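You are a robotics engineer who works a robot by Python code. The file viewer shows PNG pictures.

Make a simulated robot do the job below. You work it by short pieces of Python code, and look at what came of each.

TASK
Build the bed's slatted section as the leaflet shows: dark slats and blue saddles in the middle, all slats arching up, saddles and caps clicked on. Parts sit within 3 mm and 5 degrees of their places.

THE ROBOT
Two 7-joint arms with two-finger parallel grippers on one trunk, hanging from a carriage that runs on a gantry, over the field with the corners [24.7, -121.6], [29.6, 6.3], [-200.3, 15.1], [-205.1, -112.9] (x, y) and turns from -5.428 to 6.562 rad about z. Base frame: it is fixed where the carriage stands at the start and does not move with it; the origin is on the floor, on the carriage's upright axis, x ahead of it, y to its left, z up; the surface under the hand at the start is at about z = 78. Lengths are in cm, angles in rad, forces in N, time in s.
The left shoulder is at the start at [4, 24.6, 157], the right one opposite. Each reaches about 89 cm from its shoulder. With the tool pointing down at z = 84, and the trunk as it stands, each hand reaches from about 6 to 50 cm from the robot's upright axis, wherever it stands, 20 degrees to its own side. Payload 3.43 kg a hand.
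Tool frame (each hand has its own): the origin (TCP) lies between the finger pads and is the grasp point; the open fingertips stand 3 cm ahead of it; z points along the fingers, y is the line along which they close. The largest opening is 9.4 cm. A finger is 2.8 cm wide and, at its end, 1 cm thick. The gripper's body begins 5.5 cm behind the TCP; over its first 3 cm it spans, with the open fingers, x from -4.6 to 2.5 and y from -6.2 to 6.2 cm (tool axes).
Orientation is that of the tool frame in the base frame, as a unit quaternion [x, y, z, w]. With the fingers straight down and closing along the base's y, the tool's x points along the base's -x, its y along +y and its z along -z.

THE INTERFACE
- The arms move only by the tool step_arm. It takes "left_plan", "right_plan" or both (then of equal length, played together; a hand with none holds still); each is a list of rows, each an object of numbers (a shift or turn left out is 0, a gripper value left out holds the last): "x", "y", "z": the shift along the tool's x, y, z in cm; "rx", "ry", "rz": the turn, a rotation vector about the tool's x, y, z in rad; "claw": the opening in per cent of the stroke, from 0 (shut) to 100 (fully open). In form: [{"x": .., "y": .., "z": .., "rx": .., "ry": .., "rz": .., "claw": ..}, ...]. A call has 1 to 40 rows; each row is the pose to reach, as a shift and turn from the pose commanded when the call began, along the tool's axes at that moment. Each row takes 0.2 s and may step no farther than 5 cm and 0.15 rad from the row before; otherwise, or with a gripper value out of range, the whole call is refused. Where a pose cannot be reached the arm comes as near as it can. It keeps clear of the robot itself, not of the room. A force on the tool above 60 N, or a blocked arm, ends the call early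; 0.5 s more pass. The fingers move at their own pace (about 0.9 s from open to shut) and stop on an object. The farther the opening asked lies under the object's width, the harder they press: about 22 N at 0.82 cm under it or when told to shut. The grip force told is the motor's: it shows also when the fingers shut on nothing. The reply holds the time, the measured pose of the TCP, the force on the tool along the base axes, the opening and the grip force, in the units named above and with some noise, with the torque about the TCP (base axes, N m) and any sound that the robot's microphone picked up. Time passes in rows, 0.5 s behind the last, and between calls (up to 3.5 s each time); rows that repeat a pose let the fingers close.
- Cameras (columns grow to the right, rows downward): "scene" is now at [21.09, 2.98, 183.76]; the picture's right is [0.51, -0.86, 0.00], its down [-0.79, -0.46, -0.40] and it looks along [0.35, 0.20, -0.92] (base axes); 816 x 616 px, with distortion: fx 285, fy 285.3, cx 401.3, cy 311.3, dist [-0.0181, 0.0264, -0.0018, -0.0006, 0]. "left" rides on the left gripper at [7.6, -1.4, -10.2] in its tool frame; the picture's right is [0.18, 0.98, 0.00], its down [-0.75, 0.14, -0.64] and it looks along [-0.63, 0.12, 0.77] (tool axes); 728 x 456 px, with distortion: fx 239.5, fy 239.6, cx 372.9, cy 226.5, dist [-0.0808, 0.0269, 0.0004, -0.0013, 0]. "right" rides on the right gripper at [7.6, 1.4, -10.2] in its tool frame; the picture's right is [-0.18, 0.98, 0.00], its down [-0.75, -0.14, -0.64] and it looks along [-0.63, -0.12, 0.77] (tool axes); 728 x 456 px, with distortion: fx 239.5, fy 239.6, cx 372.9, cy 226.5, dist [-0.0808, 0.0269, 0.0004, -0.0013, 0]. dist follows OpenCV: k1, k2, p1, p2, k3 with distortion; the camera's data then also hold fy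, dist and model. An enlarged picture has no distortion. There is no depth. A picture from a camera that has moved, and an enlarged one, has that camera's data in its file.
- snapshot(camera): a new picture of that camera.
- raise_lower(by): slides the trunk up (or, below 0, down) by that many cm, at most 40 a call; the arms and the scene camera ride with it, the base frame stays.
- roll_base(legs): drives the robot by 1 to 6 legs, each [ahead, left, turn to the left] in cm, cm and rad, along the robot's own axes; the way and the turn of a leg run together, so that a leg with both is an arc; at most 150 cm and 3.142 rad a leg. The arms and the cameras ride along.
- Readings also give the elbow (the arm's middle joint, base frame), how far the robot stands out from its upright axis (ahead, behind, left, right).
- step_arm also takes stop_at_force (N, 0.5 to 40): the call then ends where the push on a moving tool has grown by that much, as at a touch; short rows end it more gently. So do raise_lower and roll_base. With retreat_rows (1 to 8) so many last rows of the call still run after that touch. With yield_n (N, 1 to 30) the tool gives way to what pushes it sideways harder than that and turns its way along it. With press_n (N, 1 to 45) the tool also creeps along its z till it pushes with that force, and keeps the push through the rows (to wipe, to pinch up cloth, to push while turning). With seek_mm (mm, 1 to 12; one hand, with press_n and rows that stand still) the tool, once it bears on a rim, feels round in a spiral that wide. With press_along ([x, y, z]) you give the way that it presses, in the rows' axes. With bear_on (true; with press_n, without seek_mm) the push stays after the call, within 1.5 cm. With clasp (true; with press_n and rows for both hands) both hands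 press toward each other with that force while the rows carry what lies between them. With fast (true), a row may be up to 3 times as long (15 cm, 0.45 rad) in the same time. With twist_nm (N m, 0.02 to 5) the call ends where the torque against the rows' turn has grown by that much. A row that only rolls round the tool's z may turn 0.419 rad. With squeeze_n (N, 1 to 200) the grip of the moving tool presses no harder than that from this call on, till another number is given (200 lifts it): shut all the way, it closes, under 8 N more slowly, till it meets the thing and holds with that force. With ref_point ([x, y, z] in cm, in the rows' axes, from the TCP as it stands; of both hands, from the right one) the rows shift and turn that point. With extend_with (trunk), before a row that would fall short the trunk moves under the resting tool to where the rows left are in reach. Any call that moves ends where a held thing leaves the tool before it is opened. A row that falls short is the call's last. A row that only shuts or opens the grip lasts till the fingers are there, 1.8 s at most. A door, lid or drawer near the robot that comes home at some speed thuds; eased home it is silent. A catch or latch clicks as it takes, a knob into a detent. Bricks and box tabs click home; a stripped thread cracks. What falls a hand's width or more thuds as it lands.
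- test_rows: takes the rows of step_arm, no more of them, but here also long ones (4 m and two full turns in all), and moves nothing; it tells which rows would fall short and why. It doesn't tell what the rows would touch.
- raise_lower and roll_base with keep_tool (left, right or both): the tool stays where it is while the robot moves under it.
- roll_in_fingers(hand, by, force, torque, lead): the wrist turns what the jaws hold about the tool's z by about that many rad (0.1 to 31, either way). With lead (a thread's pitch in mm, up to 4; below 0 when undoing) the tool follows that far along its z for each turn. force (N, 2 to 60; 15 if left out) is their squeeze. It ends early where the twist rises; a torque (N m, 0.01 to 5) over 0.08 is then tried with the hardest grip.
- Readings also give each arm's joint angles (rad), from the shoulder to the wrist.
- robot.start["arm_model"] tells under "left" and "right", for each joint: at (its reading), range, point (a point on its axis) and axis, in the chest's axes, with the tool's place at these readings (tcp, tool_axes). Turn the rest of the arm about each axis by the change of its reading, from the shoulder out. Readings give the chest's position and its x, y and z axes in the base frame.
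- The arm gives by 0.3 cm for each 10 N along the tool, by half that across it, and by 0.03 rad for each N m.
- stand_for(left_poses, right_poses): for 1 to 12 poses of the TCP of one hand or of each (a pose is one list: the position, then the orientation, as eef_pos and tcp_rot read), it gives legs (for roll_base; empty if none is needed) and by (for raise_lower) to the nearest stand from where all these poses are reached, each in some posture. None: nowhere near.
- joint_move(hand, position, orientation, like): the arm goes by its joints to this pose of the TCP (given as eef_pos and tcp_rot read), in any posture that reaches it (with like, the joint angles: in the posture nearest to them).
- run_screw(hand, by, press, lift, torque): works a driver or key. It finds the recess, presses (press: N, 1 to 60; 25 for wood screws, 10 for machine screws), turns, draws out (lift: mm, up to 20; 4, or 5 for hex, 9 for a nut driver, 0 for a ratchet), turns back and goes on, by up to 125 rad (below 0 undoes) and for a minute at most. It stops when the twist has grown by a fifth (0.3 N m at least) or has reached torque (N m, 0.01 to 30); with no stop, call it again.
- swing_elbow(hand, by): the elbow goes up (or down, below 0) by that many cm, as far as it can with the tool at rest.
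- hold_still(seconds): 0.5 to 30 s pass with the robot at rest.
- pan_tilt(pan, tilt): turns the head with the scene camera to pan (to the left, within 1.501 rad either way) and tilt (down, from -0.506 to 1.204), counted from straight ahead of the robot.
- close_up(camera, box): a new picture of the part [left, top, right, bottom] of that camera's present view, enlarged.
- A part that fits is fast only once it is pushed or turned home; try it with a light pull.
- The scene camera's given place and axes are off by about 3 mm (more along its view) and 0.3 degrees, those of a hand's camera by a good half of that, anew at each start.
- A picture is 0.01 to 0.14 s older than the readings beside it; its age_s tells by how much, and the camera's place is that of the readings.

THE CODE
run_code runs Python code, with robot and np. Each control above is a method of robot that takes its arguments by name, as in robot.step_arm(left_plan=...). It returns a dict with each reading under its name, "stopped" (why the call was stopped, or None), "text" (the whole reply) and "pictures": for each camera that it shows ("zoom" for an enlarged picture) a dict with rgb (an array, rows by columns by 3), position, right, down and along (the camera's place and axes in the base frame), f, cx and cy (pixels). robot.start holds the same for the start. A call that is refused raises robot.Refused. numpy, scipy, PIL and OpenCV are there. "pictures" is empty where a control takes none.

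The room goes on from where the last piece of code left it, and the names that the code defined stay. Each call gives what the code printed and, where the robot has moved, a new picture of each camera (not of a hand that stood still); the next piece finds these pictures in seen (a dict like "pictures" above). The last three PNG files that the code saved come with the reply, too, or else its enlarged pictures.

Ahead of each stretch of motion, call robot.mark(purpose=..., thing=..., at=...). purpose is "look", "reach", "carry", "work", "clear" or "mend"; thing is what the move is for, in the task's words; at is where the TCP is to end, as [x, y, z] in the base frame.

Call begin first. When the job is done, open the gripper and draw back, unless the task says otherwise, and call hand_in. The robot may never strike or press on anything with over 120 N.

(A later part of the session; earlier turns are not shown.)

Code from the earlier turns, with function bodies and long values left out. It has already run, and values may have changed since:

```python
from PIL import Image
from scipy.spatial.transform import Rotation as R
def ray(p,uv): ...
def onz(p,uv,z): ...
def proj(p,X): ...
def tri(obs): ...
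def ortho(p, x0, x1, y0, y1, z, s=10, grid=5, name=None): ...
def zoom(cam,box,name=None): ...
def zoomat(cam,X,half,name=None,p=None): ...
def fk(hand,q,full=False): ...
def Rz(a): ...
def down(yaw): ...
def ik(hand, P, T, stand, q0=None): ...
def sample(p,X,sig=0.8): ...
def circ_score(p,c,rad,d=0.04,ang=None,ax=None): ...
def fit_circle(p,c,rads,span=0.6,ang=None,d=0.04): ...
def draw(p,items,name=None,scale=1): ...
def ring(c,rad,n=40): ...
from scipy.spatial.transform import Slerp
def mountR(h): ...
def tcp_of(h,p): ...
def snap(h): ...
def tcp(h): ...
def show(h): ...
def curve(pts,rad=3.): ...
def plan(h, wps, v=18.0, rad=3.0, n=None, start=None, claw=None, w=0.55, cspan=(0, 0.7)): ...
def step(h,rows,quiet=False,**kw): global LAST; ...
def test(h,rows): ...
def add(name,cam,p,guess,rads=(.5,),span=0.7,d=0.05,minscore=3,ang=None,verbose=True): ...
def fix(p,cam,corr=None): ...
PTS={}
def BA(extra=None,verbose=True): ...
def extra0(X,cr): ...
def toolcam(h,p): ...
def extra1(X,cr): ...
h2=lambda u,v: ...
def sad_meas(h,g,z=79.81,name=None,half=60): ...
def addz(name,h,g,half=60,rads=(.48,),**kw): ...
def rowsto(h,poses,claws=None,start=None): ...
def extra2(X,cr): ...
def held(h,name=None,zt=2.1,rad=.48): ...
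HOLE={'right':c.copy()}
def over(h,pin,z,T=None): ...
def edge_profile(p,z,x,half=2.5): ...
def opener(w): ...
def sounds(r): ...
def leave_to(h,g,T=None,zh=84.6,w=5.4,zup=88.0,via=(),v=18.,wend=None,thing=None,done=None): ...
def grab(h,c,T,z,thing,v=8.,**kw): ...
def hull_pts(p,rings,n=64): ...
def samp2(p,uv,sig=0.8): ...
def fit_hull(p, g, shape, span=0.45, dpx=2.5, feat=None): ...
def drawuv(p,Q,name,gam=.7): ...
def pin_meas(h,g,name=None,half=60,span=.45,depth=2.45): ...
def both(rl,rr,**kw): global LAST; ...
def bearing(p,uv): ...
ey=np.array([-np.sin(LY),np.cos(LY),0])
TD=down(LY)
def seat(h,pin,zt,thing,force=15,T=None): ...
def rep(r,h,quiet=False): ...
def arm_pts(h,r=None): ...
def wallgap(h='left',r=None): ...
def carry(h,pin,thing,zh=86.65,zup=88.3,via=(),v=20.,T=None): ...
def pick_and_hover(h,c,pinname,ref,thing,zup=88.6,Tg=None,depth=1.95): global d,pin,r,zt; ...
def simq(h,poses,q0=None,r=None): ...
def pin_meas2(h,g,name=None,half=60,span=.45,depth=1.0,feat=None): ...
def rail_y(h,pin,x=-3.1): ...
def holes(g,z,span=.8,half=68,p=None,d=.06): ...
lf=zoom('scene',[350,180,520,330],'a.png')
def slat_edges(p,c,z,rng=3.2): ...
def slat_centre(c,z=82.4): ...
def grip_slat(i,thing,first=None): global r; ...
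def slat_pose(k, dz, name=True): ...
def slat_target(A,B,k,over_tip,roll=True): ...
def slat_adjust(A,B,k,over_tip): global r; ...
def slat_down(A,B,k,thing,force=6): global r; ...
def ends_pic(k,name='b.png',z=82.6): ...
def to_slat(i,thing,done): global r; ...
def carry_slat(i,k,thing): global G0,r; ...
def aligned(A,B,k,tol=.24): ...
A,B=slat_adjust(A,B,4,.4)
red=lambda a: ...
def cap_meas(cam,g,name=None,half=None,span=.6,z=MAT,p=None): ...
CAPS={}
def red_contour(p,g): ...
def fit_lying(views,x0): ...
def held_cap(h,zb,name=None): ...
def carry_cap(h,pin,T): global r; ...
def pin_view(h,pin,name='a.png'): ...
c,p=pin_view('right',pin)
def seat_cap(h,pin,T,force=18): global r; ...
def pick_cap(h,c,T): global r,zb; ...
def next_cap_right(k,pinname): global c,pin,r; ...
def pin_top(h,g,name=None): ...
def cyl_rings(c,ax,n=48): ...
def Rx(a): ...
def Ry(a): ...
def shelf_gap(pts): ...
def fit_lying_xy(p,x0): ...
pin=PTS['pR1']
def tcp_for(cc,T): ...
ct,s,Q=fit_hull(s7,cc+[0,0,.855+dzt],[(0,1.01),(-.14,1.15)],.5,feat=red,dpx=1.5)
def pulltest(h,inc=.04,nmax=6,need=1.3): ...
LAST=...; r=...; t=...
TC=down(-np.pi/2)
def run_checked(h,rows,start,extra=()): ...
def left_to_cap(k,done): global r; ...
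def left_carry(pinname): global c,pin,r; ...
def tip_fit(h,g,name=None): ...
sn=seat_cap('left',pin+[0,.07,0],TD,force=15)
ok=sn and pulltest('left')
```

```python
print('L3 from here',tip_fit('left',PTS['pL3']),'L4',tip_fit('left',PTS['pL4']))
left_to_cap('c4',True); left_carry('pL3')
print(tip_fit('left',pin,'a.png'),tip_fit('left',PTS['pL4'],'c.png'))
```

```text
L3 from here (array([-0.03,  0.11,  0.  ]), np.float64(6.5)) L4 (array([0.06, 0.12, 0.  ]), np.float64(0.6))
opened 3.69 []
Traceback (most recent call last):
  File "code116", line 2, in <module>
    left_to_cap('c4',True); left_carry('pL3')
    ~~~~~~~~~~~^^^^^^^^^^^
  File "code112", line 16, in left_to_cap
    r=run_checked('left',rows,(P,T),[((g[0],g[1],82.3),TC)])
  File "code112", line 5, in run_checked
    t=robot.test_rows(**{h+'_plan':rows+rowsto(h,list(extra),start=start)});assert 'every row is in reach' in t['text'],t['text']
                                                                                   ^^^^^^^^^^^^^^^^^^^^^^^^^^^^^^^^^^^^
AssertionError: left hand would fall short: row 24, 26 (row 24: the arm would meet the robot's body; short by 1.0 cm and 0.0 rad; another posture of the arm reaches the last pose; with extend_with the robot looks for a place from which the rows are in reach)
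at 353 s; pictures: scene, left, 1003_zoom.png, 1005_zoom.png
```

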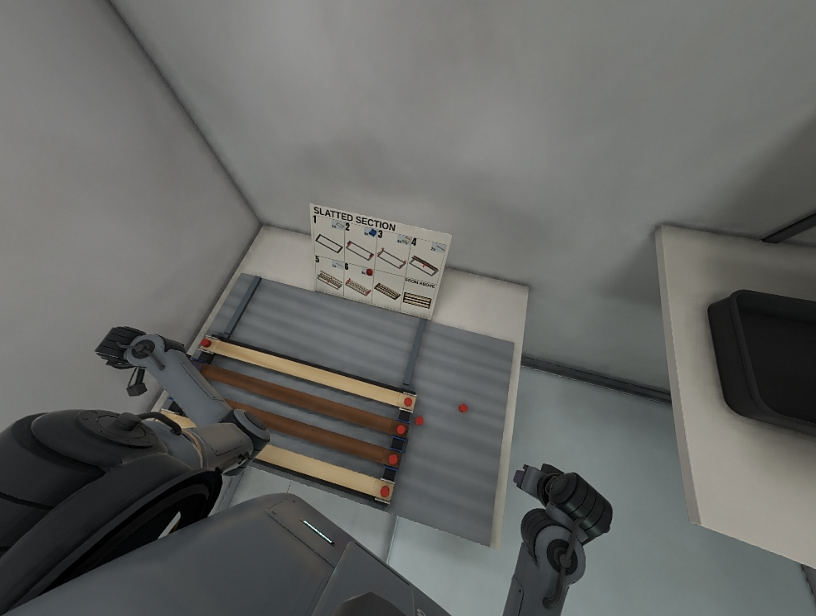

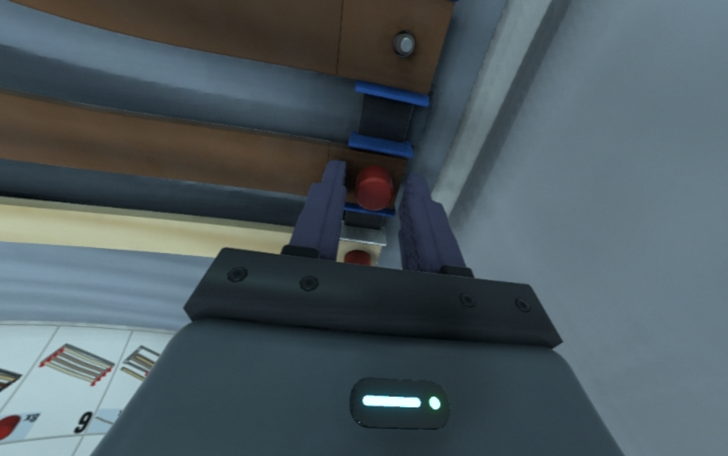

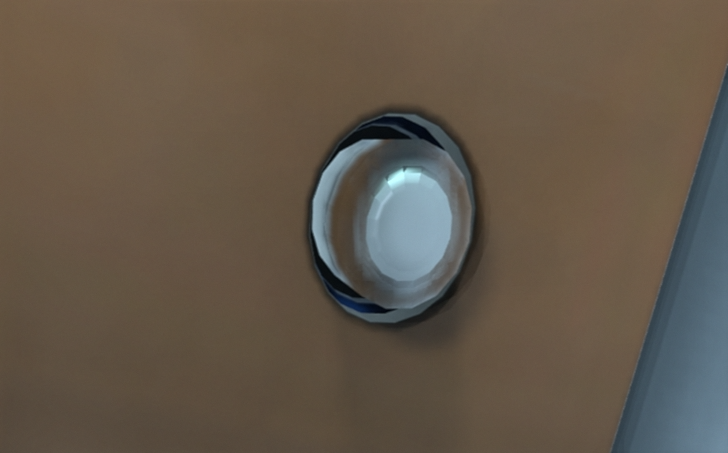

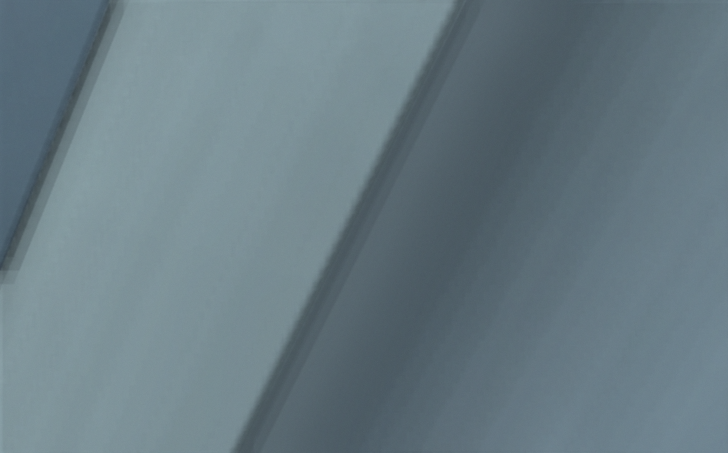

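```python
print(TC,TD,CAPS)
P,T=tcp('left')
def try_path(g,Tg,mid=None,midyaw=-.8):
    P,T=tcp('left')
    m=mid or (max(25,(P[0]+g[0])/2),31,89.8)
    wps=[((P[0],P[1],89.8),T),(m,down(midyaw)),((g[0],g[1],89.0),Tg),((g[0],g[1],84.6),Tg)]
    rows=plan('left',wps,rad=[1.2,18,2.2],v=21,w=.6,start=(P,T))
    t=robot.test_rows(left_plan=rows+rowsto('left',[((g[0],g[1],82.3),Tg)],start=(P,T)))
    return rows,t['text']
g=CAPS['c4']
for yaw in (-1.9,-1.6,-1.3,-1.0,-.7,-.4,0):
    rows,tx=try_path(g,down(yaw),midyaw=yaw/2);print(yaw,len(rows),tx[:260])
```

```text
[[-0.  1.  0.]
 [ 1.  0.  0.]
 [ 0.  0. -1.]] [[-1.    0.04  0.  ]
 [ 0.04  1.    0.  ]
 [ 0.    0.   -1.  ]] {'c1': array([10.04, -0.07, 78.85]), 'c2': array([22.66, -5.06, 78.85]), 'c3': array([ 22.4 , -12.05,  78.85]), 'c4': array([ 16.39, -11.82,  78.85]), 'c5': array([ 16.13, -18.82,  78.85]), 'c6': array([31.96, -2.42, 78.85]), 'c7': array([ 36.06, -17.99,  78.85]), 'c8': array([ 23.41, -26.73,  79.18])}
-1.9 25 every row is in reach
-1.6 25 left hand would fall short: row 24 (row 24: the arm would meet the robot's body; short by 1.0 cm and 0.0 rad; another posture of the arm reaches the last pose; with extend_with the robot looks for a place from which the rows are in reach)
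-1.3 25 left hand would fall short: row 23 (row 23: the arm would meet the robot's body; short by 0.5 cm and 0.0 rad; another posture of the arm reaches the last pose; with extend_with the robot looks for a place from which the rows are in reach)
-1.0 25 left hand would fall short: row 23 (row 23: the arm would meet the robot's body; short by 0.8 cm and 0.0 rad; another posture of the arm reaches the last pose; with extend_with the robot looks for a place from which the rows are in reach)
-0.7 25 left hand would fall short: row 23 (row 23: the arm would meet the robot's body; short by 1.0 cm and 0.0 rad; another posture of the arm reaches the last pose; with extend_with the robot looks for a place from which the rows are in reach)
-0.4 25 left hand would fall short: row 23 (row 23: the arm would meet the robot's body; short by 1.4 cm and 0.0 rad; another posture of the arm reaches the last pose; with extend_with the robot looks for a place from which the rows are in reach)
0 25 left hand would fall short: row 23 (row 23: the arm would meet the robot's body; short by 2.0 cm and 0.0 rad; another posture of the arm reaches the last pose; with extend_with the robot looks for a place from which the rows are in reach)
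at 353 s; pictures: scene
```

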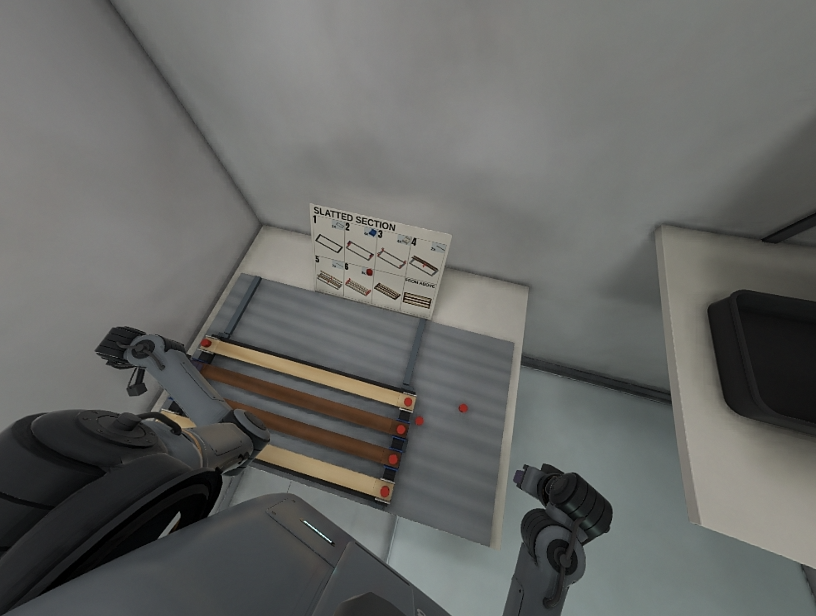

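```python
for k in('c4','c1'):
  g=CAPS[k]
  for yaw in (-2.2,-2.05,-1.9,-1.75,-1.61,-1.45):
    for my in (-.8,-1.0):
        rows,tx=try_path(g,down(yaw),midyaw=my);print(k,yaw,my,len(rows),tx[:140])
for k in('c4','c1'):
    print(k,cap_meas('scene',CAPS[k]))
p=zoomat('scene',[10,0,80],68);Image.fromarray(p['rgb']).save('a.png')
```

```text
c4 -2.2 -0.8 27 left hand would fall short: row 26, 27, 28 (row 26: the arm would meet the robot's body; short by 1.6 cm and 0.0 rad; another posture of the
c4 -2.2 -1.0 25 every row is in reach
c4 -2.05 -0.8 25 left hand would fall short: row 24, 25 (row 24: the arm would meet the robot's body; short by 2.0 cm and 0.0 rad; another posture of the arm
c4 -2.05 -1.0 25 left hand would fall short: row 24, 26 (row 24: the arm would meet the robot's body; short by 2.0 cm and 0.0 rad; another posture of the arm
c4 -1.9 -0.8 25 every row is in reach
c4 -1.9 -1.0 25 every row is in reach
c4 -1.75 -0.8 25 every row is in reach
c4 -1.75 -1.0 25 every row is in reach
c4 -1.61 -0.8 25 left hand would fall short: row 24 (row 24: the arm would meet the robot's body; short by 1.0 cm and 0.0 rad; another posture of the arm rea
c4 -1.61 -1.0 25 every row is in reach
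c4 -1.45 -0.8 25 left hand would fall short: row 24 (row 24: the arm would meet the robot's body; short by 1.0 cm and 0.0 rad; another posture of the arm rea
c4 -1.45 -1.0 25 left hand would fall short: row 23 (row 23: the arm would meet the robot's body; short by 0.4 cm and 0.0 rad; another posture of the arm rea
c1 -2.2 -0.8 26 every row is in reach
c1 -2.2 -1.0 25 every row is in reach
c1 -2.05 -0.8 25 every row is in reach
c1 -2.05 -1.0 23 every row is in reach
c1 -1.9 -0.8 24 every row is in reach
c1 -1.9 -1.0 23 every row is in reach
c1 -1.75 -0.8 23 every row is in reach
c1 -1.75 -1.0 23 every row is in reach
c1 -1.61 -0.8 23 every row is in reach
c1 -1.61 -1.0 23 every row is in reach
c1 -1.45 -0.8 23 every row is in reach
c1 -1.45 -1.0 23 every row is in reach
c4 (array([ 16.37, -11.81,  78.85]), np.float64(7.867619519721519))
c1 (array([10.03, -0.08, 78.85]), np.float64(8.454172331299231))
at 353 s; pictures: scene, a.png
```

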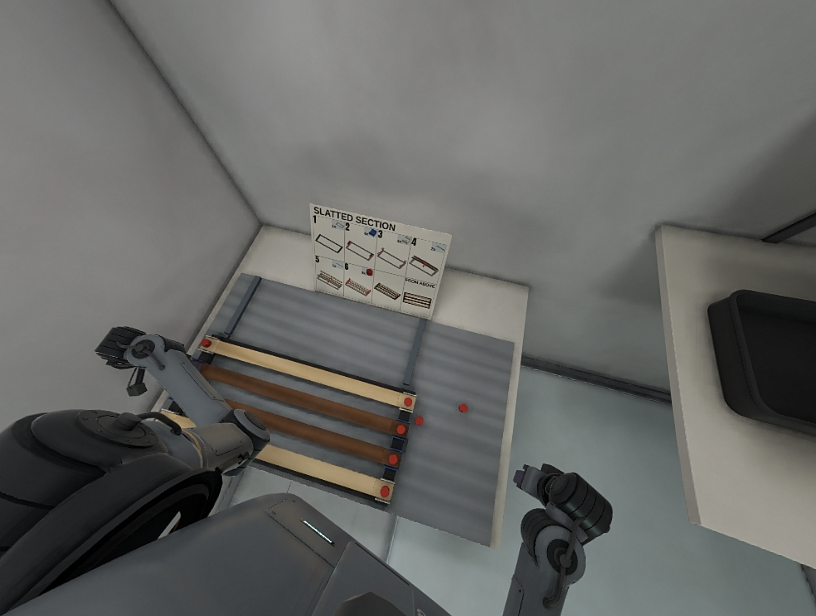

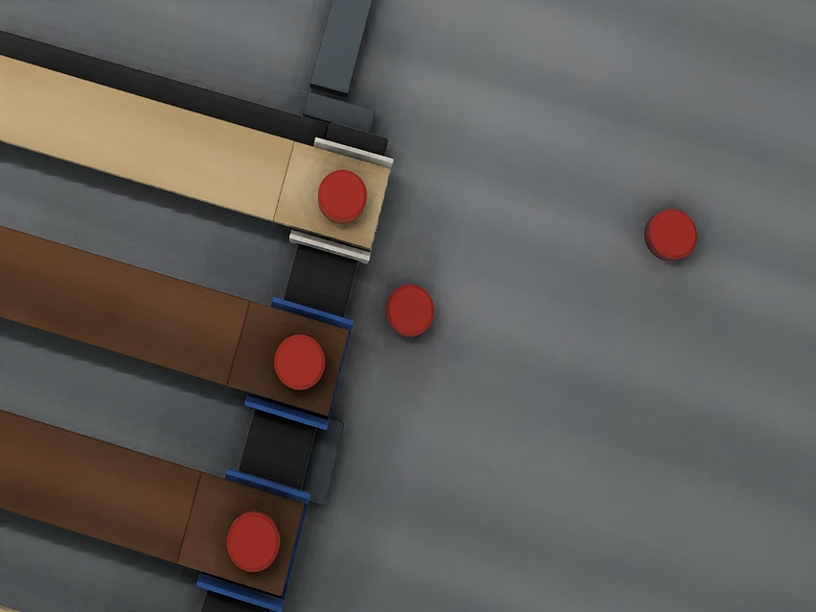

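```python
g=CAPS['c4'];Tg=down(-1.8)
rows,tx=try_path(g,Tg,midyaw=-1.0);print(tx);assert 'every row is in reach' in tx
robot.mark(purpose='reach',thing='cap',at=[g[0],g[1],82.4])
r=step('left',rows)
c,s=cap_meas('left',g);print('cap',c,s,c-g);assert np.linalg.norm(c-g)<.45 and s>3
P,T=tcp('left')
t=robot.test_rows(left_plan=rowsto('left',[((c[0],c[1],83.7),Tg),((c[0],c[1],82.4),Tg)]));print(t['text']);assert 'every row is in reach' in t['text']
pick_cap('left',c,Tg)
left_carry('pL3')
print(tip_fit('left',pin,'a.png'),tip_fit('left',PTS['pL4'],'c.png'))
```

```text
left hand would fall short: row 26 (row 26: the arm would meet the robot's body; short by 1.1 cm and 0.0 rad; another posture of the arm reaches the last pose; with extend_with the robot looks for a place from which the rows are in reach)
Traceback (most recent call last):
  File "code119", line 2, in <module>
    rows,tx=try_path(g,Tg,midyaw=-1.0);print(tx);assert 'every row is in reach' in tx
                                                        ^^^^^^^^^^^^^^^^^^^^^^^^^^^^^
AssertionError
at 353 s; pictures: scene
```

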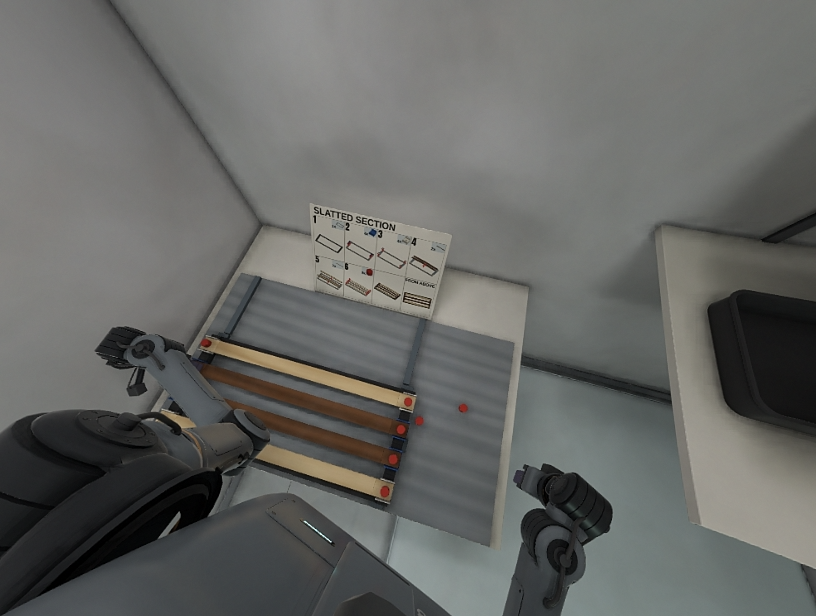

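```python
g=CAPS['c4'];P,T=tcp('left')
def try2(g,Tg,mid,midyaw,extra=None):
    P,T=tcp('left')
    wps=[((P[0],P[1],89.8),T),(mid,down(midyaw)),((g[0],g[1],89.0),Tg),((g[0],g[1],84.6),Tg)]
    rows=plan('left',wps,rad=[1.2,18,2.2],v=21,w=.6,start=(P,T))
    ex=[((g[0],g[1],z),Tg) for z in(83.8,83,82.3,84,86,90)]
    t=robot.test_rows(left_plan=rows+rowsto('left',ex,start=(P,T)))
    return rows,'every row is in reach' in t['text']
for mid in[(20,31,89.8),(25,31,89.8),(32,25,89.8),(25,31,95)]:
  for yaw in(-1.2,-1.6,-1.9,-2.2,-2.5):
    res=[]
    for my in (.35,.5,.65):
        res.append(''.join('+' if try2(g+np.array(d),down(yaw),mid,yaw*my)[1] else '-' for d in([0,0,0],[-.3,-.3,0],[-1,-1,0])))
    print(mid,yaw,res)
```

```text
(20, 31, 89.8) -1.2 ['---', '---', '---']
(20, 31, 89.8) -1.6 ['---', '---', '---']
(20, 31, 89.8) -1.9 ['---', '---', '---']
(20, 31, 89.8) -2.2 ['---', '---', '---']
(20, 31, 89.8) -2.5 ['---', '---', '---']
(25, 31, 89.8) -1.2 ['---', '---', '---']
(25, 31, 89.8) -1.6 ['---', '---', '---']
(25, 31, 89.8) -1.9 ['---', '---', '---']
(25, 31, 89.8) -2.2 ['---', '---', '---']
(25, 31, 89.8) -2.5 ['---', '---', '---']
(32, 25, 89.8) -1.2 ['---', '---', '---']
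(32, 25, 89.8) -1.6 ['---', '---', '---']
(32, 25, 89.8) -1.9 ['---', '---', '---']
(32, 25, 89.8) -2.2 ['---', '---', '---']
(32, 25, 89.8) -2.5 ['---', '---', '---']
(25, 31, 95) -1.2 ['---', '---', '---']
(25, 31, 95) -1.6 ['---', '---', '---']
(25, 31, 95) -1.9 ['---', '---', '---']
(25, 31, 95) -2.2 ['---', '---', '---']
(25, 31, 95) -2.5 ['---', '---', '---']
at 353 s; pictures: scene
```

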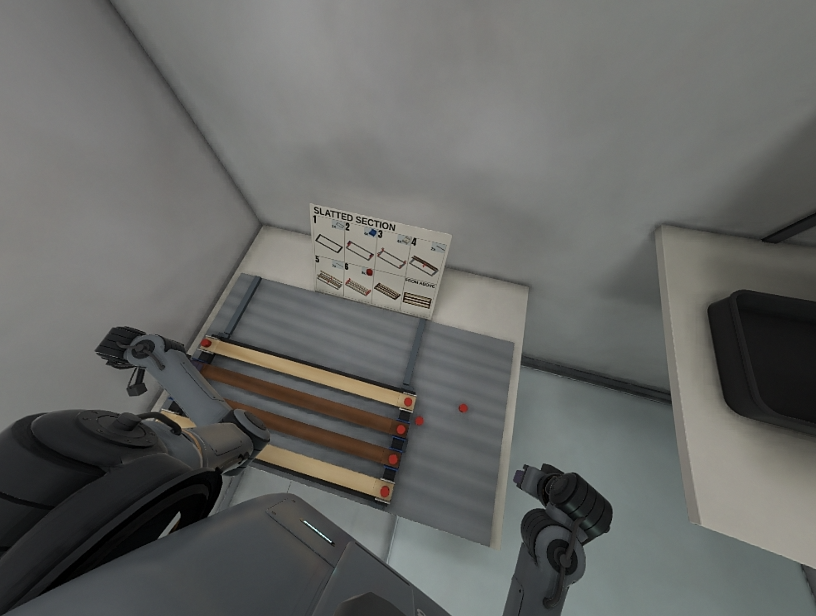

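```python
g=CAPS['c4'];P,T=tcp('left');d=np.array([-6.5,-.3,0])
a=np.array([g[0],g[1],87.0])-d
wps=[((P[0],P[1],89.8),T),((25,31,89.8),down(-.8)),((a[0],a[1]+4,89.3),TC),(a,TC)]
rows=plan('left',wps,rad=[1.2,18,2.5],v=21,w=.6,start=(P,T))
t=robot.test_rows(left_plan=rows+rowsto('left',[(a-[0,0,z],TC) for z in(1.5,3,4.7,2,-3)],start=(P,T)));print(t['text'])
assert 'every row is in reach' in t['text']
robot.mark(purpose='reach',thing='cap',at=[g[0],g[1],82.4])
r=step('left',rows)
A=np.array(r['chest axes']);print(A,[k for k in r if 'base' in k or 'head' in k])
hd=-0.298;fw=np.array([np.cos(hd),np.sin(hd),0]);lf=np.array([-np.sin(hd),np.cos(hd),0])
r=robot.roll_base(legs=[[float(d@fw),float(d@lf),0.]]);LAST=r;print(r['text'][:900]);print(tcp('left'),tcp('right')[0])
```

```text
left hand would fall short: row 22, 23, 24, 25, 26, 27, 28, 29 (row 22: the arm would meet the robot's body; short by 0.3 cm and 0.0 rad; another posture of the arm reaches the last pose; with extend_with the robot looks for a place from which the rows are in reach)
Traceback (most recent call last):
  File "code121", line 6, in <module>
    assert 'every row is in reach' in t['text']
           ^^^^^^^^^^^^^^^^^^^^^^^^^^^^^^^^^^^^
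AssertionError
at 353 s; pictures: scene
```

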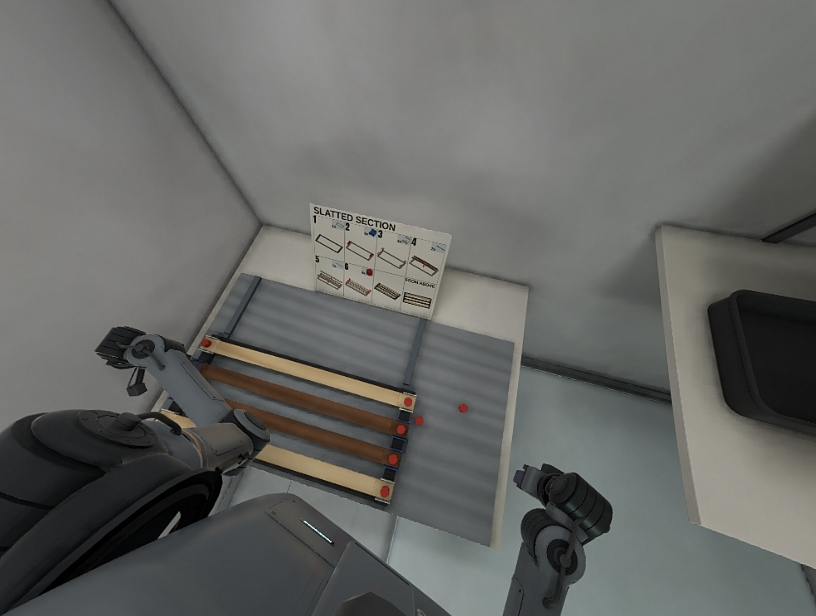

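```python
for y in(-12,-10,-8,-6,-4,-2,0):
    print(y,' '.join('%d:%s'%(x,'+' if try2(np.array([x,y,0.]),TC,(25,31,89.8),-.8)[1] else '-') for x in(8,12,16,20,24,28)))
print(LAST['text'][:1500])
```

```text
-12 8:+ 12:+ 16:- 20:- 24:- 28:-
-10 8:+ 12:+ 16:+ 20:+ 24:- 28:-
-8 8:+ 12:+ 16:+ 20:+ 24:+ 28:-
-6 8:+ 12:+ 16:+ 20:+ 24:+ 28:+
-4 8:+ 12:+ 16:+ 20:+ 24:+ 28:+
-2 8:+ 12:+ 16:+ 20:+ 24:+ 28:+
0 8:+ 12:+ 16:+ 20:+ 24:+ 28:+
clock: 350.9
left_eef_pos: [9.01, 68.57, 86.22]
left_tcp_rot: [0.019, 1.0, 0.0, -0.001]
left_wrist_force: [-0.2, 2.0, -0.8]
left_moment: [0.04, -0.02, 0.02]
left_width: 2.18
left_gripper_force: 21.8
left_joint angles: [-0.009, 0.079, 1.426, 1.539, 0.419, -1.62, -1.585]
left_elbow: [-3.42, 35.02, 106.77]
right_eef_pos: [2.11, -26.82, 91.94]
right_tcp_rot: [0.148, 0.989, 0.001, 0.004]
right_wrist_force: [0.3, -0.5, -0.3]
right_moment: [0.01, -0.03, -0.02]
right_width: 3.22
right_gripper_force: 0.1
right_joint angles: [-0.471, 0.031, 0.009, 2.194, 0.25, -1.719, -0.244]
right_elbow: [-31.93, -14.97, 108.9]
left joints allow a turn about the tool's z of: [2.967, -5.411]
trunk travel left (down, up): [-55.6, 22.5]
robot x, y, heading: [-15.98, 7.29, -0.3]
stands out: [32.0, 14.6, 71.3, 32.1]
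chest position: [-16.2, 7.22, 140.18]
chest axes: [[0.956, -0.2935, -0.0002], [0.2935, 0.956, 0.0002], [0.0001, -0.0002, 1.0]]
head pan, tilt: [0.531, 1.157]
heard: snap
stopped in row 15 (left hand): the force on the tool changed by as much as was asked; the commanded pose now lies on the row's line, as far along as the tool got
at 353 s; pictures: scene
```

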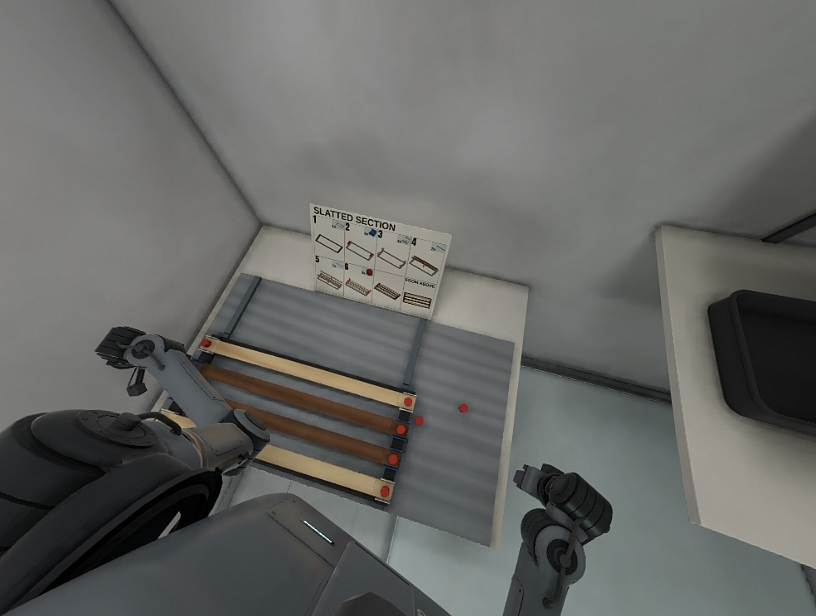

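```python
d=np.array([0,-3.5,0]);P,T=tcp('left')
def V(p,z): return np.array([p[0],p[1],z])-d
g=CAPS['c4'];g1=CAPS['c1'];L3=PTS['pL3'];L4=PTS['pL4']
seq=[((P[0],P[1],89.8),T),((20,40,89.8),down(-.6)),((21,15,89.5),down(-1.1)),(V(g,89),TC),(V(g,82.3),TC),(V(g,90),TC),(V((21,15),90),down(-1.1)),(V((17,40),90.3),down(-.6)),(V((5,63),90.3),TD),(V(L3,90),TD),(V(L3,85.3),TD),(V(L3,90),TD),
 (V((17,40),90),down(-.6)),(V((17,18),90),down(-1.1)),(V(g1,89),TC),(V(g1,82.3),TC),(V(g1,90),TC),(V((17,18),90),down(-1.1)),(V((14,42),90),down(-.6)),(V((-2,63),90.3),TD),(V(L4,90),TD),(V(L4,85.3),TD)]
print(robot.test_rows(left_plan=rowsto('left',seq[:12],start=(P,T)))['text'])
try: print(robot.test_rows(left_plan=rowsto('left',seq,start=(P,T)))['text'])
except Exception as e: print(e)
dense=[]
for (a,Ta),(b,Tb) in zip([(P,T)]+seq[:-1],seq):
    sl=Slerp([0,1],R.from_matrix([Ta,Tb]))
    for f in(.25,.5,.75,1): dense.append((np.array(a)*(1-f)+np.array(b)*f,sl(f).as_matrix()))
sim=simq('left',dense)
for i in(0,4,9,10,15,20,21):
    s_=sim[4*i+3];print(i,s_[0].round(2),round(s_[1],2),(8-(s_[2][3:6]+(d if i>0 else 0)-PTS['pL2'])@ey).round(1))
```

```text
every row is in reach
every row is in reach
0 [-0.05  0.08  1.4   1.64  0.43 -1.73 -1.56] 0.0 [41.4 15.6  7.9]
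4 [ 0.1  -0.1  -0.76  1.36  0.09 -1.5  -0.6 ] 0.0 [57.7 81.7 88. ]
9 [-0.07  0.13  1.59  1.58  0.44 -1.72 -1.77] 0.0 [43.2 15.6  8. ]
10 [-0.01  0.13  1.64  1.45  0.42 -1.58 -1.8 ] 0.0 [43.4 15.6  8. ]
15 [-0.19  0.17 -0.74  1.77  0.05 -1.51 -0.57] 0.0 [46.2 70.  76.5]
20 [-0.09  0.11  1.76  1.59  0.47 -1.72 -1.96] 0.0 [43.5 15.1  8. ]
21 [-0.04  0.12  1.81  1.45  0.44 -1.58 -1.99] 0.0 [43.5 15.1  8. ]
at 353 s; pictures: scene
```

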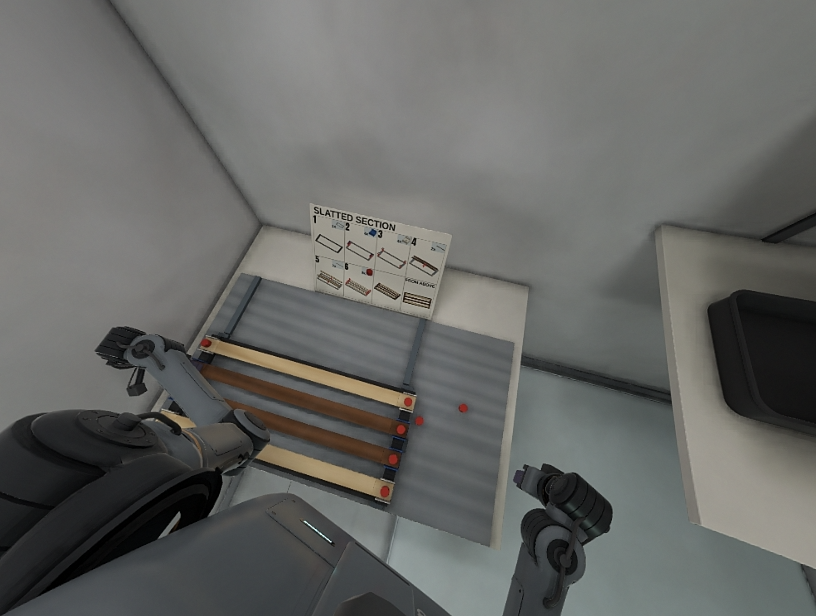

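```python
g=CAPS['c4'];P,T=tcp('left')
a=np.array([g[0],g[1],85.2])-d
wps=[((P[0],P[1],89.8),T),((23,31,89.8),down(-.8)),((a[0],a[1],89.0),TC),(a,TC)]
rows=plan('left',wps,rad=[1.2,18,2.2],v=21,w=.6,start=(P,T))
t=robot.test_rows(left_plan=rows+rowsto('left',[(a-[0,0,z],TC) for z in(1,2,2.9,1,-4)],start=(P,T)));print(t['text'])
assert 'every row is in reach' in t['text']
robot.mark(purpose='reach',thing='cap',at=[g[0],g[1],82.4])
r=step('left',rows)
hd=-0.298;fw=np.array([np.cos(hd),np.sin(hd),0]);lf=np.array([-np.sin(hd),np.cos(hd),0])
r=robot.roll_base(legs=[[float(d@fw),float(d@lf),0.]]);LAST=r;print(r['stopped'],sounds(r),r['chest position'],r['chest axes']);print(tcp('left'),tcp('right')[0])
c,s=cap_meas('left',g,'a.png');print('cap',c,s,c-g)
```

```text
every row is in reach
t 358.4 stop:  F [1.2, 0.3, 0.3] M [-0.01, -0.02, 0.0] w 3.69 g 0.1 q [ 0.1  -0.09 -0.76  1.44  0.06 -1.57 -0.56] elb [-1.25, 23.01, 107.16] []
left TCP [16.65 -8.32 85.17] rot [ 0.0046  0.0018 -1.5678]
None [] [-16.17, 3.77, 140.28] [[0.956, -0.2935, -0.0001], [0.2935, 0.956, 0.0003], [0.0, -0.0003, 1.0]]
(array([ 16.7 , -11.67,  85.1 ]), array([[-0.01,  1.  ,  0.  ],
       [ 1.  ,  0.01,  0.  ],
       [ 0.  ,  0.  , -1.  ]])) [  2.03 -30.46  91.98]
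cap [ 16.36 -11.8   78.85] 7.3999524842349675 [-0.03  0.02  0.  ]
at 360 s; pictures: scene, right, left, a.png
```

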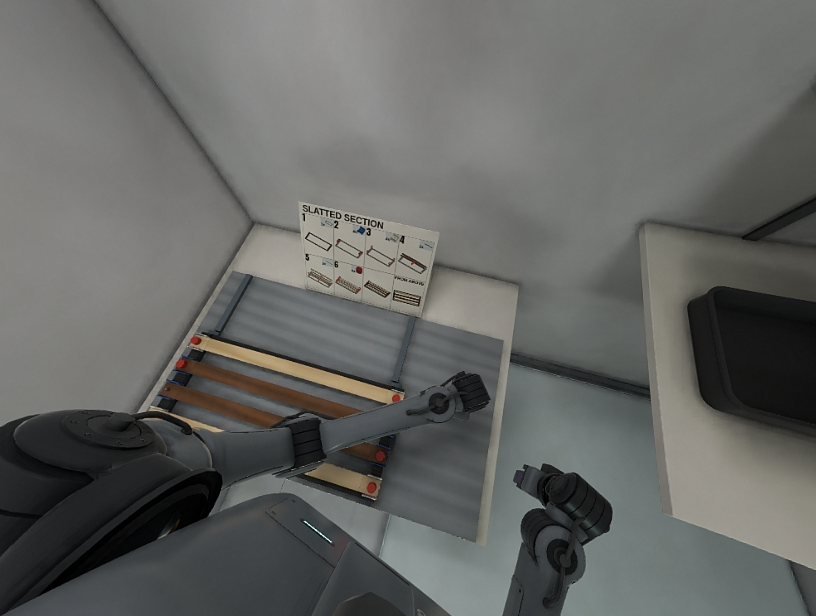

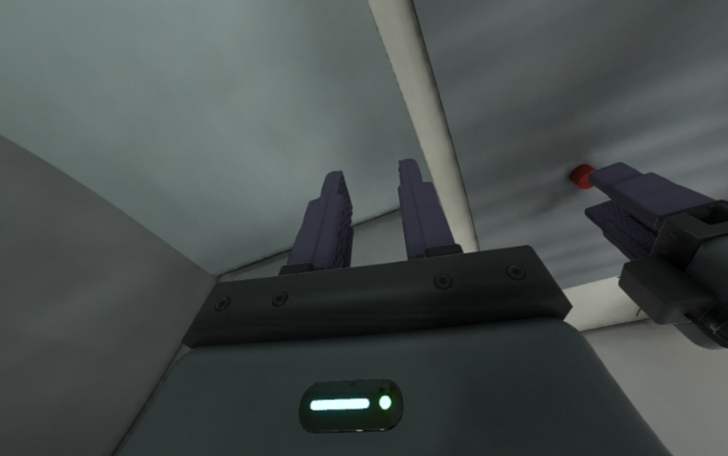

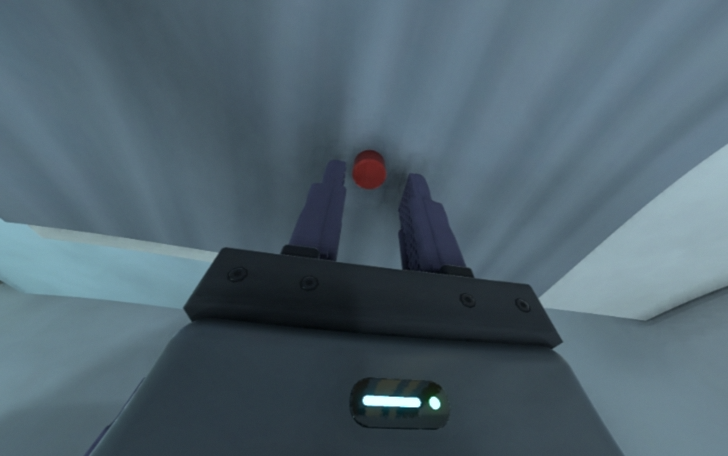

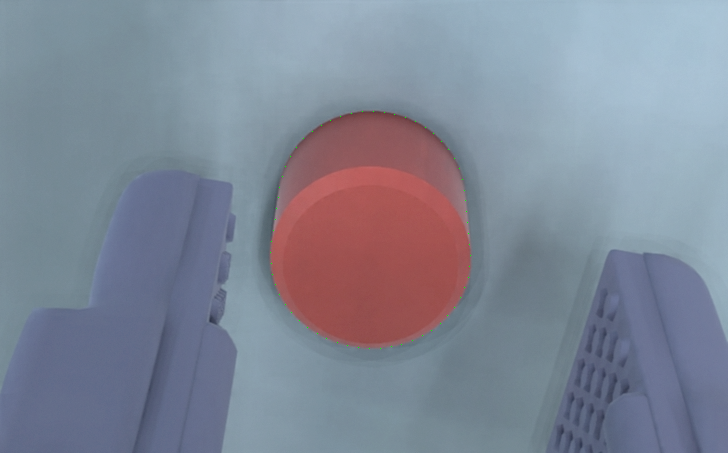

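```python
t=robot.test_rows(left_plan=rowsto('left',[((c[0],c[1],z),TC) for z in(84.3,83.4,82.4,84,89)]));print(t['text']);assert 'every row is in reach' in t['text']
pick_cap('left',c,TC)
left_carry('pL3')
print(tip_fit('left',pin,'a.png'),tip_fit('left',PTS['pL4'],'c.png'))
```

```text
every row is in reach
t 361.5 stop:  F [-0.5, 0.4, 0.0] M [0.0, 0.0, -0.02] w 2.17 g 22.2 q [ 0.1  -0.1  -0.76  1.35  0.05 -1.49 -0.56] elb [-1.28, 19.06, 107.03] []
left TCP [ 16.26 -11.83  82.41] rot [ 0.0028  0.0001 -1.5752]
cap in tool [ 0.01 -0.01  3.56] 4.644421446465004
t 366.8 stop:  F [-0.1, -0.1, -0.1] M [0.01, 0.01, 0.04] w 2.17 g 22.5 q [-0.07 -0.02  1.47  1.75  0.38 -1.74 -1.58] elb [-6.26, 28.79, 106.28] []
left TCP [ 4.95 62.62 90.09] rot [-0.0026  0.0012 -0.0343]
wall gaps ahead [43.51 15.69  8.01]
t 368.2 stop:  F [-0.7, -1.0, -0.7] M [0.01, 0.02, -0.02] w 2.17 g 21.7 q [-0.05  0.13  1.62  1.58  0.33 -1.71 -1.68] elb [-4.71, 33.49, 107.26] []
left TCP [ 1.62 68.79 89.93] rot [-0.0022 -0.0005 -0.0351]
elbow, wrist-yaw, wrist at [[-4.7, 33.7, 107.2], [2.3, 61.2, 107.8], [1.7, 69.0, 108.9]] axis gaps to wall [43.32 15.49  7.8 ]
(array([ 0.  , -0.01,  3.56]), np.float64(5.195440215514552))
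pin seen off by [0.1  0.05 0.  ] 6.2
(array([-0.05,  0.12,  0.  ]), np.float64(5.5)) (array([-0.02, -0.01,  0.  ]), np.float64(5.7))
at 368 s; pictures: scene, left, b.png, a.png, c.png
```

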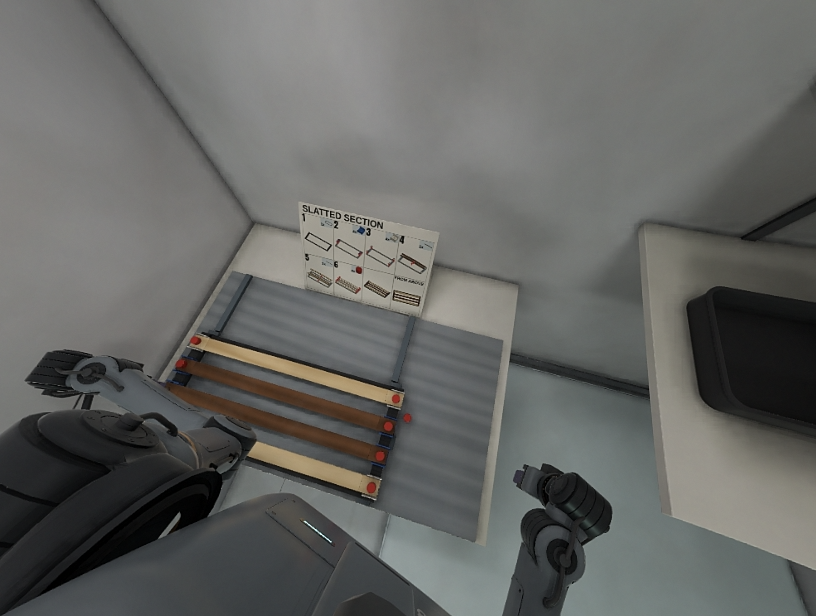

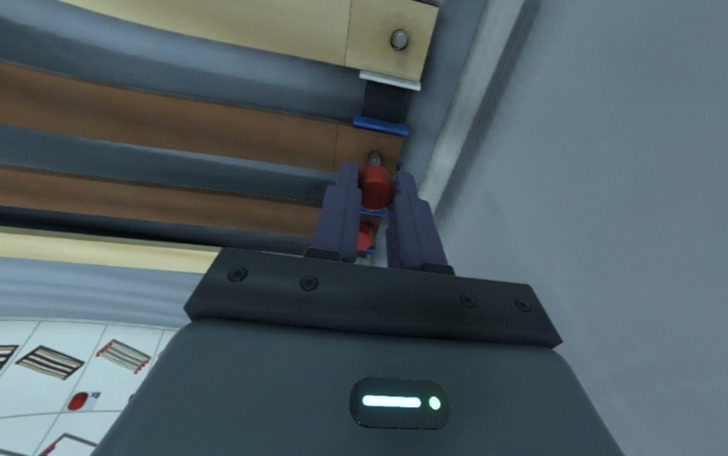

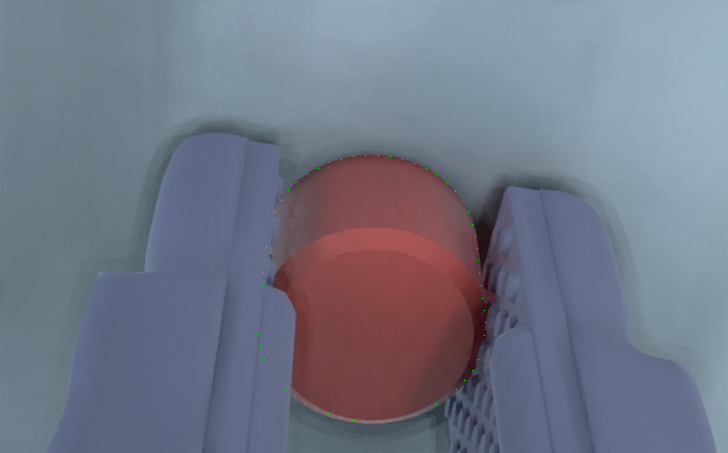

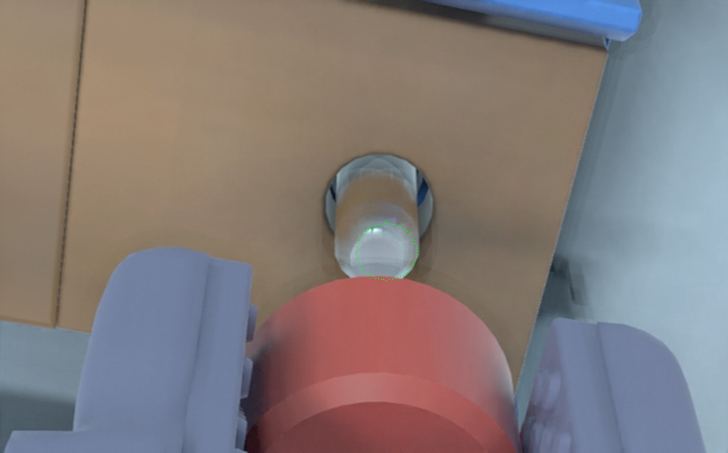

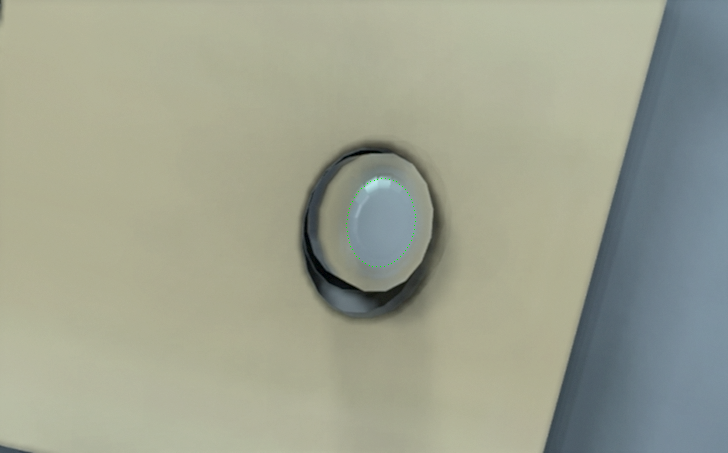

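```python
sn=seat_cap('left',pin+[0,.04,0],TD,force=15);print('snap',sn)
ok=sn and pulltest('left');print('ok',ok)
print('L4',tip_fit('left',PTS['pL4'],'c.png'))
```

```text
t 372.1 stop: stopped in row 17 (left hand): the force on the tool changed by as much as  F [1.8, 1.5, -0.7] M [-0.02, -0.04, -0.01] w 2.17 g 21.9 q [-0.02  0.13  1.65  1.47  0.3  -1.6  -1.7 ] elb [-3.81, 33.28, 107.22] ['heard: snap']
left TCP [ 1.48 68.82 86.08] rot [-0.0039  0.0003 -0.044 ]
cap bottom at 82.52
snap True
  pull 1 [2.36, 0.67, -1.16] [ 1.47 68.83 86.07] []
  pull 2 [2.84, 0.59, -1.13] [ 1.47 68.83 86.08] []
  pull 3 [2.76, -0.59, -2.48] [ 1.47 68.83 86.08] []
ok True
L4 (array([-0.15,  0.01,  0.  ]), np.float64(5.2))
at 374 s; pictures: scene, left, c.png
```

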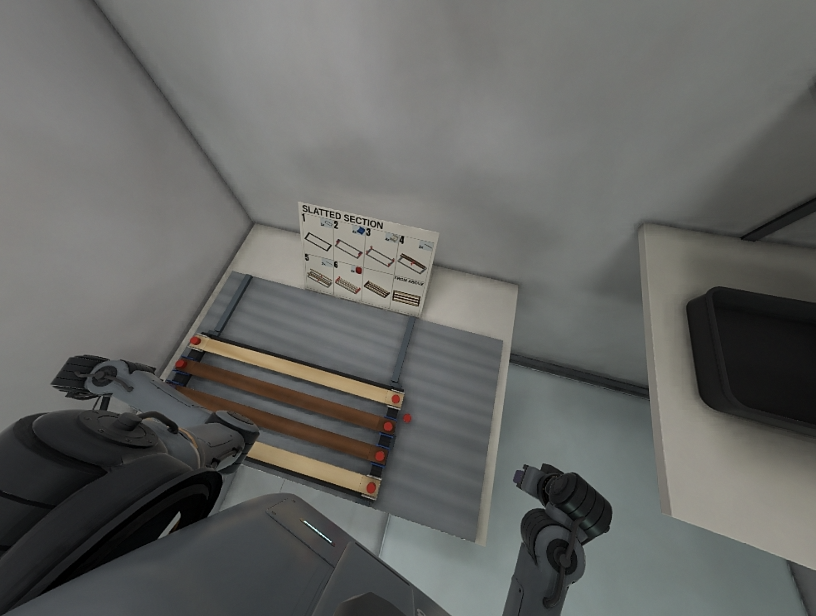

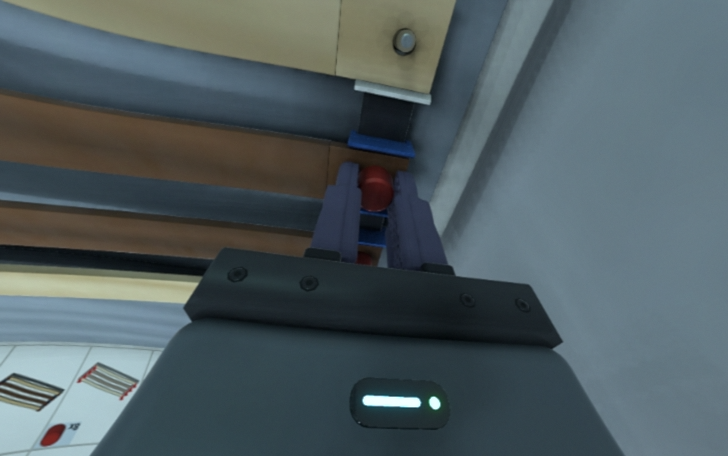

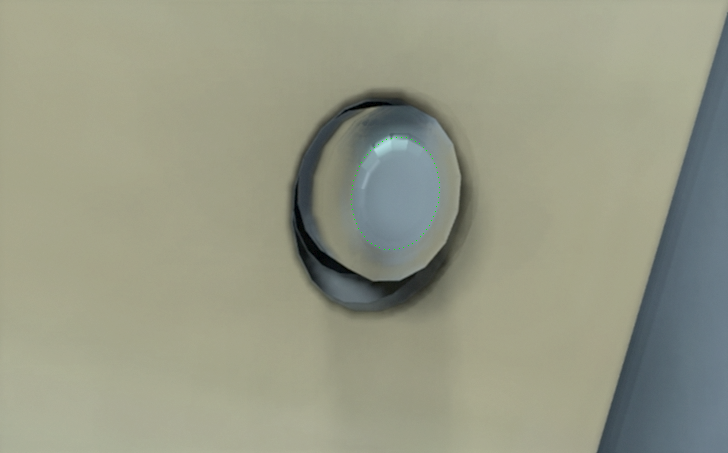

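```python
g=CAPS['c1'];P,T=tcp('left')
robot.mark(purpose='clear',thing='cap',at=list(P+[0,0,3]));r=robot.step_arm(left_plan=opener(3.7));print('opened',r['left_width'],sounds(r));P,T=tcp('left')
wps=[((P[0],P[1],89.8),T),((19,31,89.8),down(-.8)),((g[0],g[1]-.1,89.6),TC),((g[0],g[1]-.1,85.0),TC)]
rows=plan('left',wps,rad=[1.2,18,1.6],v=21,w=.6,start=(P,T))
# clearance of the fingertips over the caps on the way
for row in rows[-9:]:
    print((P+T@np.array([row['x'],row['y'],row['z']])).round(2))
robot.mark(purpose='reach',thing='cap',at=[g[0],g[1],82.4])
t=robot.test_rows(left_plan=rows+rowsto('left',[((g[0],g[1],z),TC) for z in(84,83,82.3,84,90)],start=(P,T)));print(t['text'])
```

```text
opened 3.69 []
[15.69 20.71 89.73]
[14.86 16.76 89.71]
[13.79 12.87 89.68]
[12.68  9.   89.66]
[11.56  5.12 89.63]
[10.45  1.26 89.6 ]
[10.04 -0.17 87.3 ]
[10.04 -0.17 85.34]
[10.04 -0.17 85.  ]
every row is in reach
at 375 s; pictures: scene, left
```

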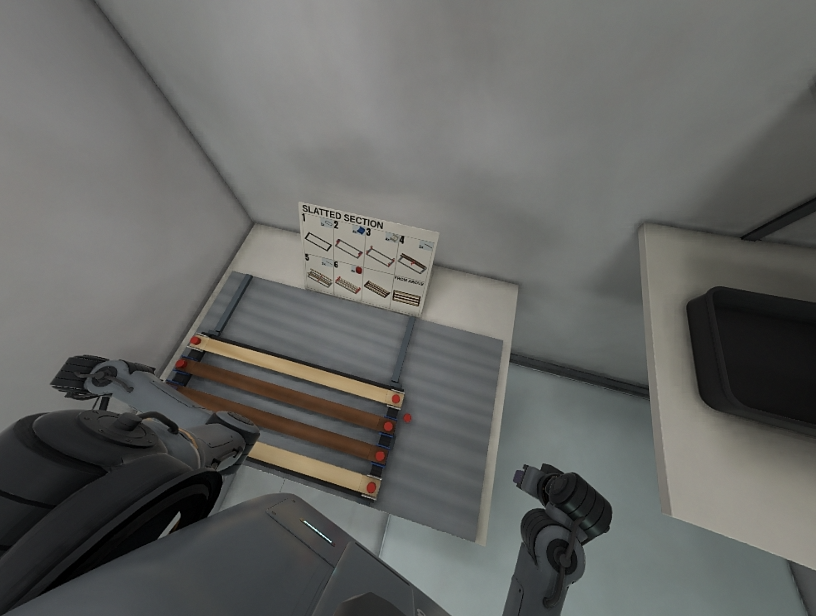

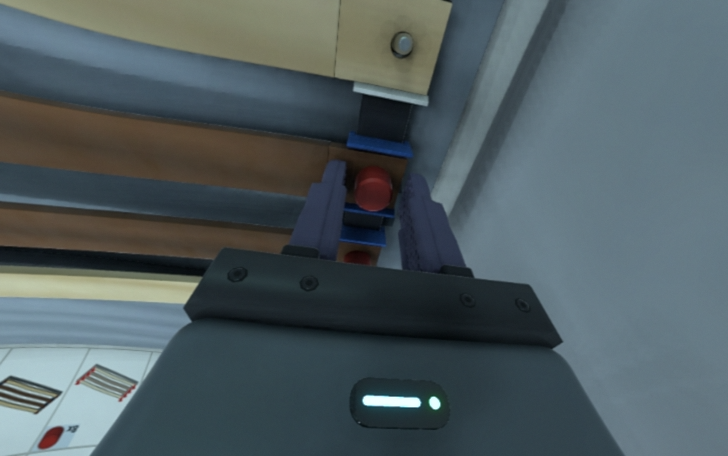

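```python
r=step('left',rows)
c,s=cap_meas('left',g,'a.png');print('cap',c,s,c-g)
```

```text
t 380.4 stop:  F [-0.6, -0.3, -0.2] M [-0.03, 0.02, -0.03] w 3.69 g 0.1 q [-0.17  0.18 -0.79  1.84  0.26 -1.59 -0.73] elb [-7.34, 30.82, 106.66] []
left TCP [10.48 -0.25 85.26] rot [-0.0007  0.0028 -1.5686]
cap [10.14 -0.04 78.85] 7.018148344277792 [0.1  0.03 0.  ]
at 380 s; pictures: scene, left, a.png
```

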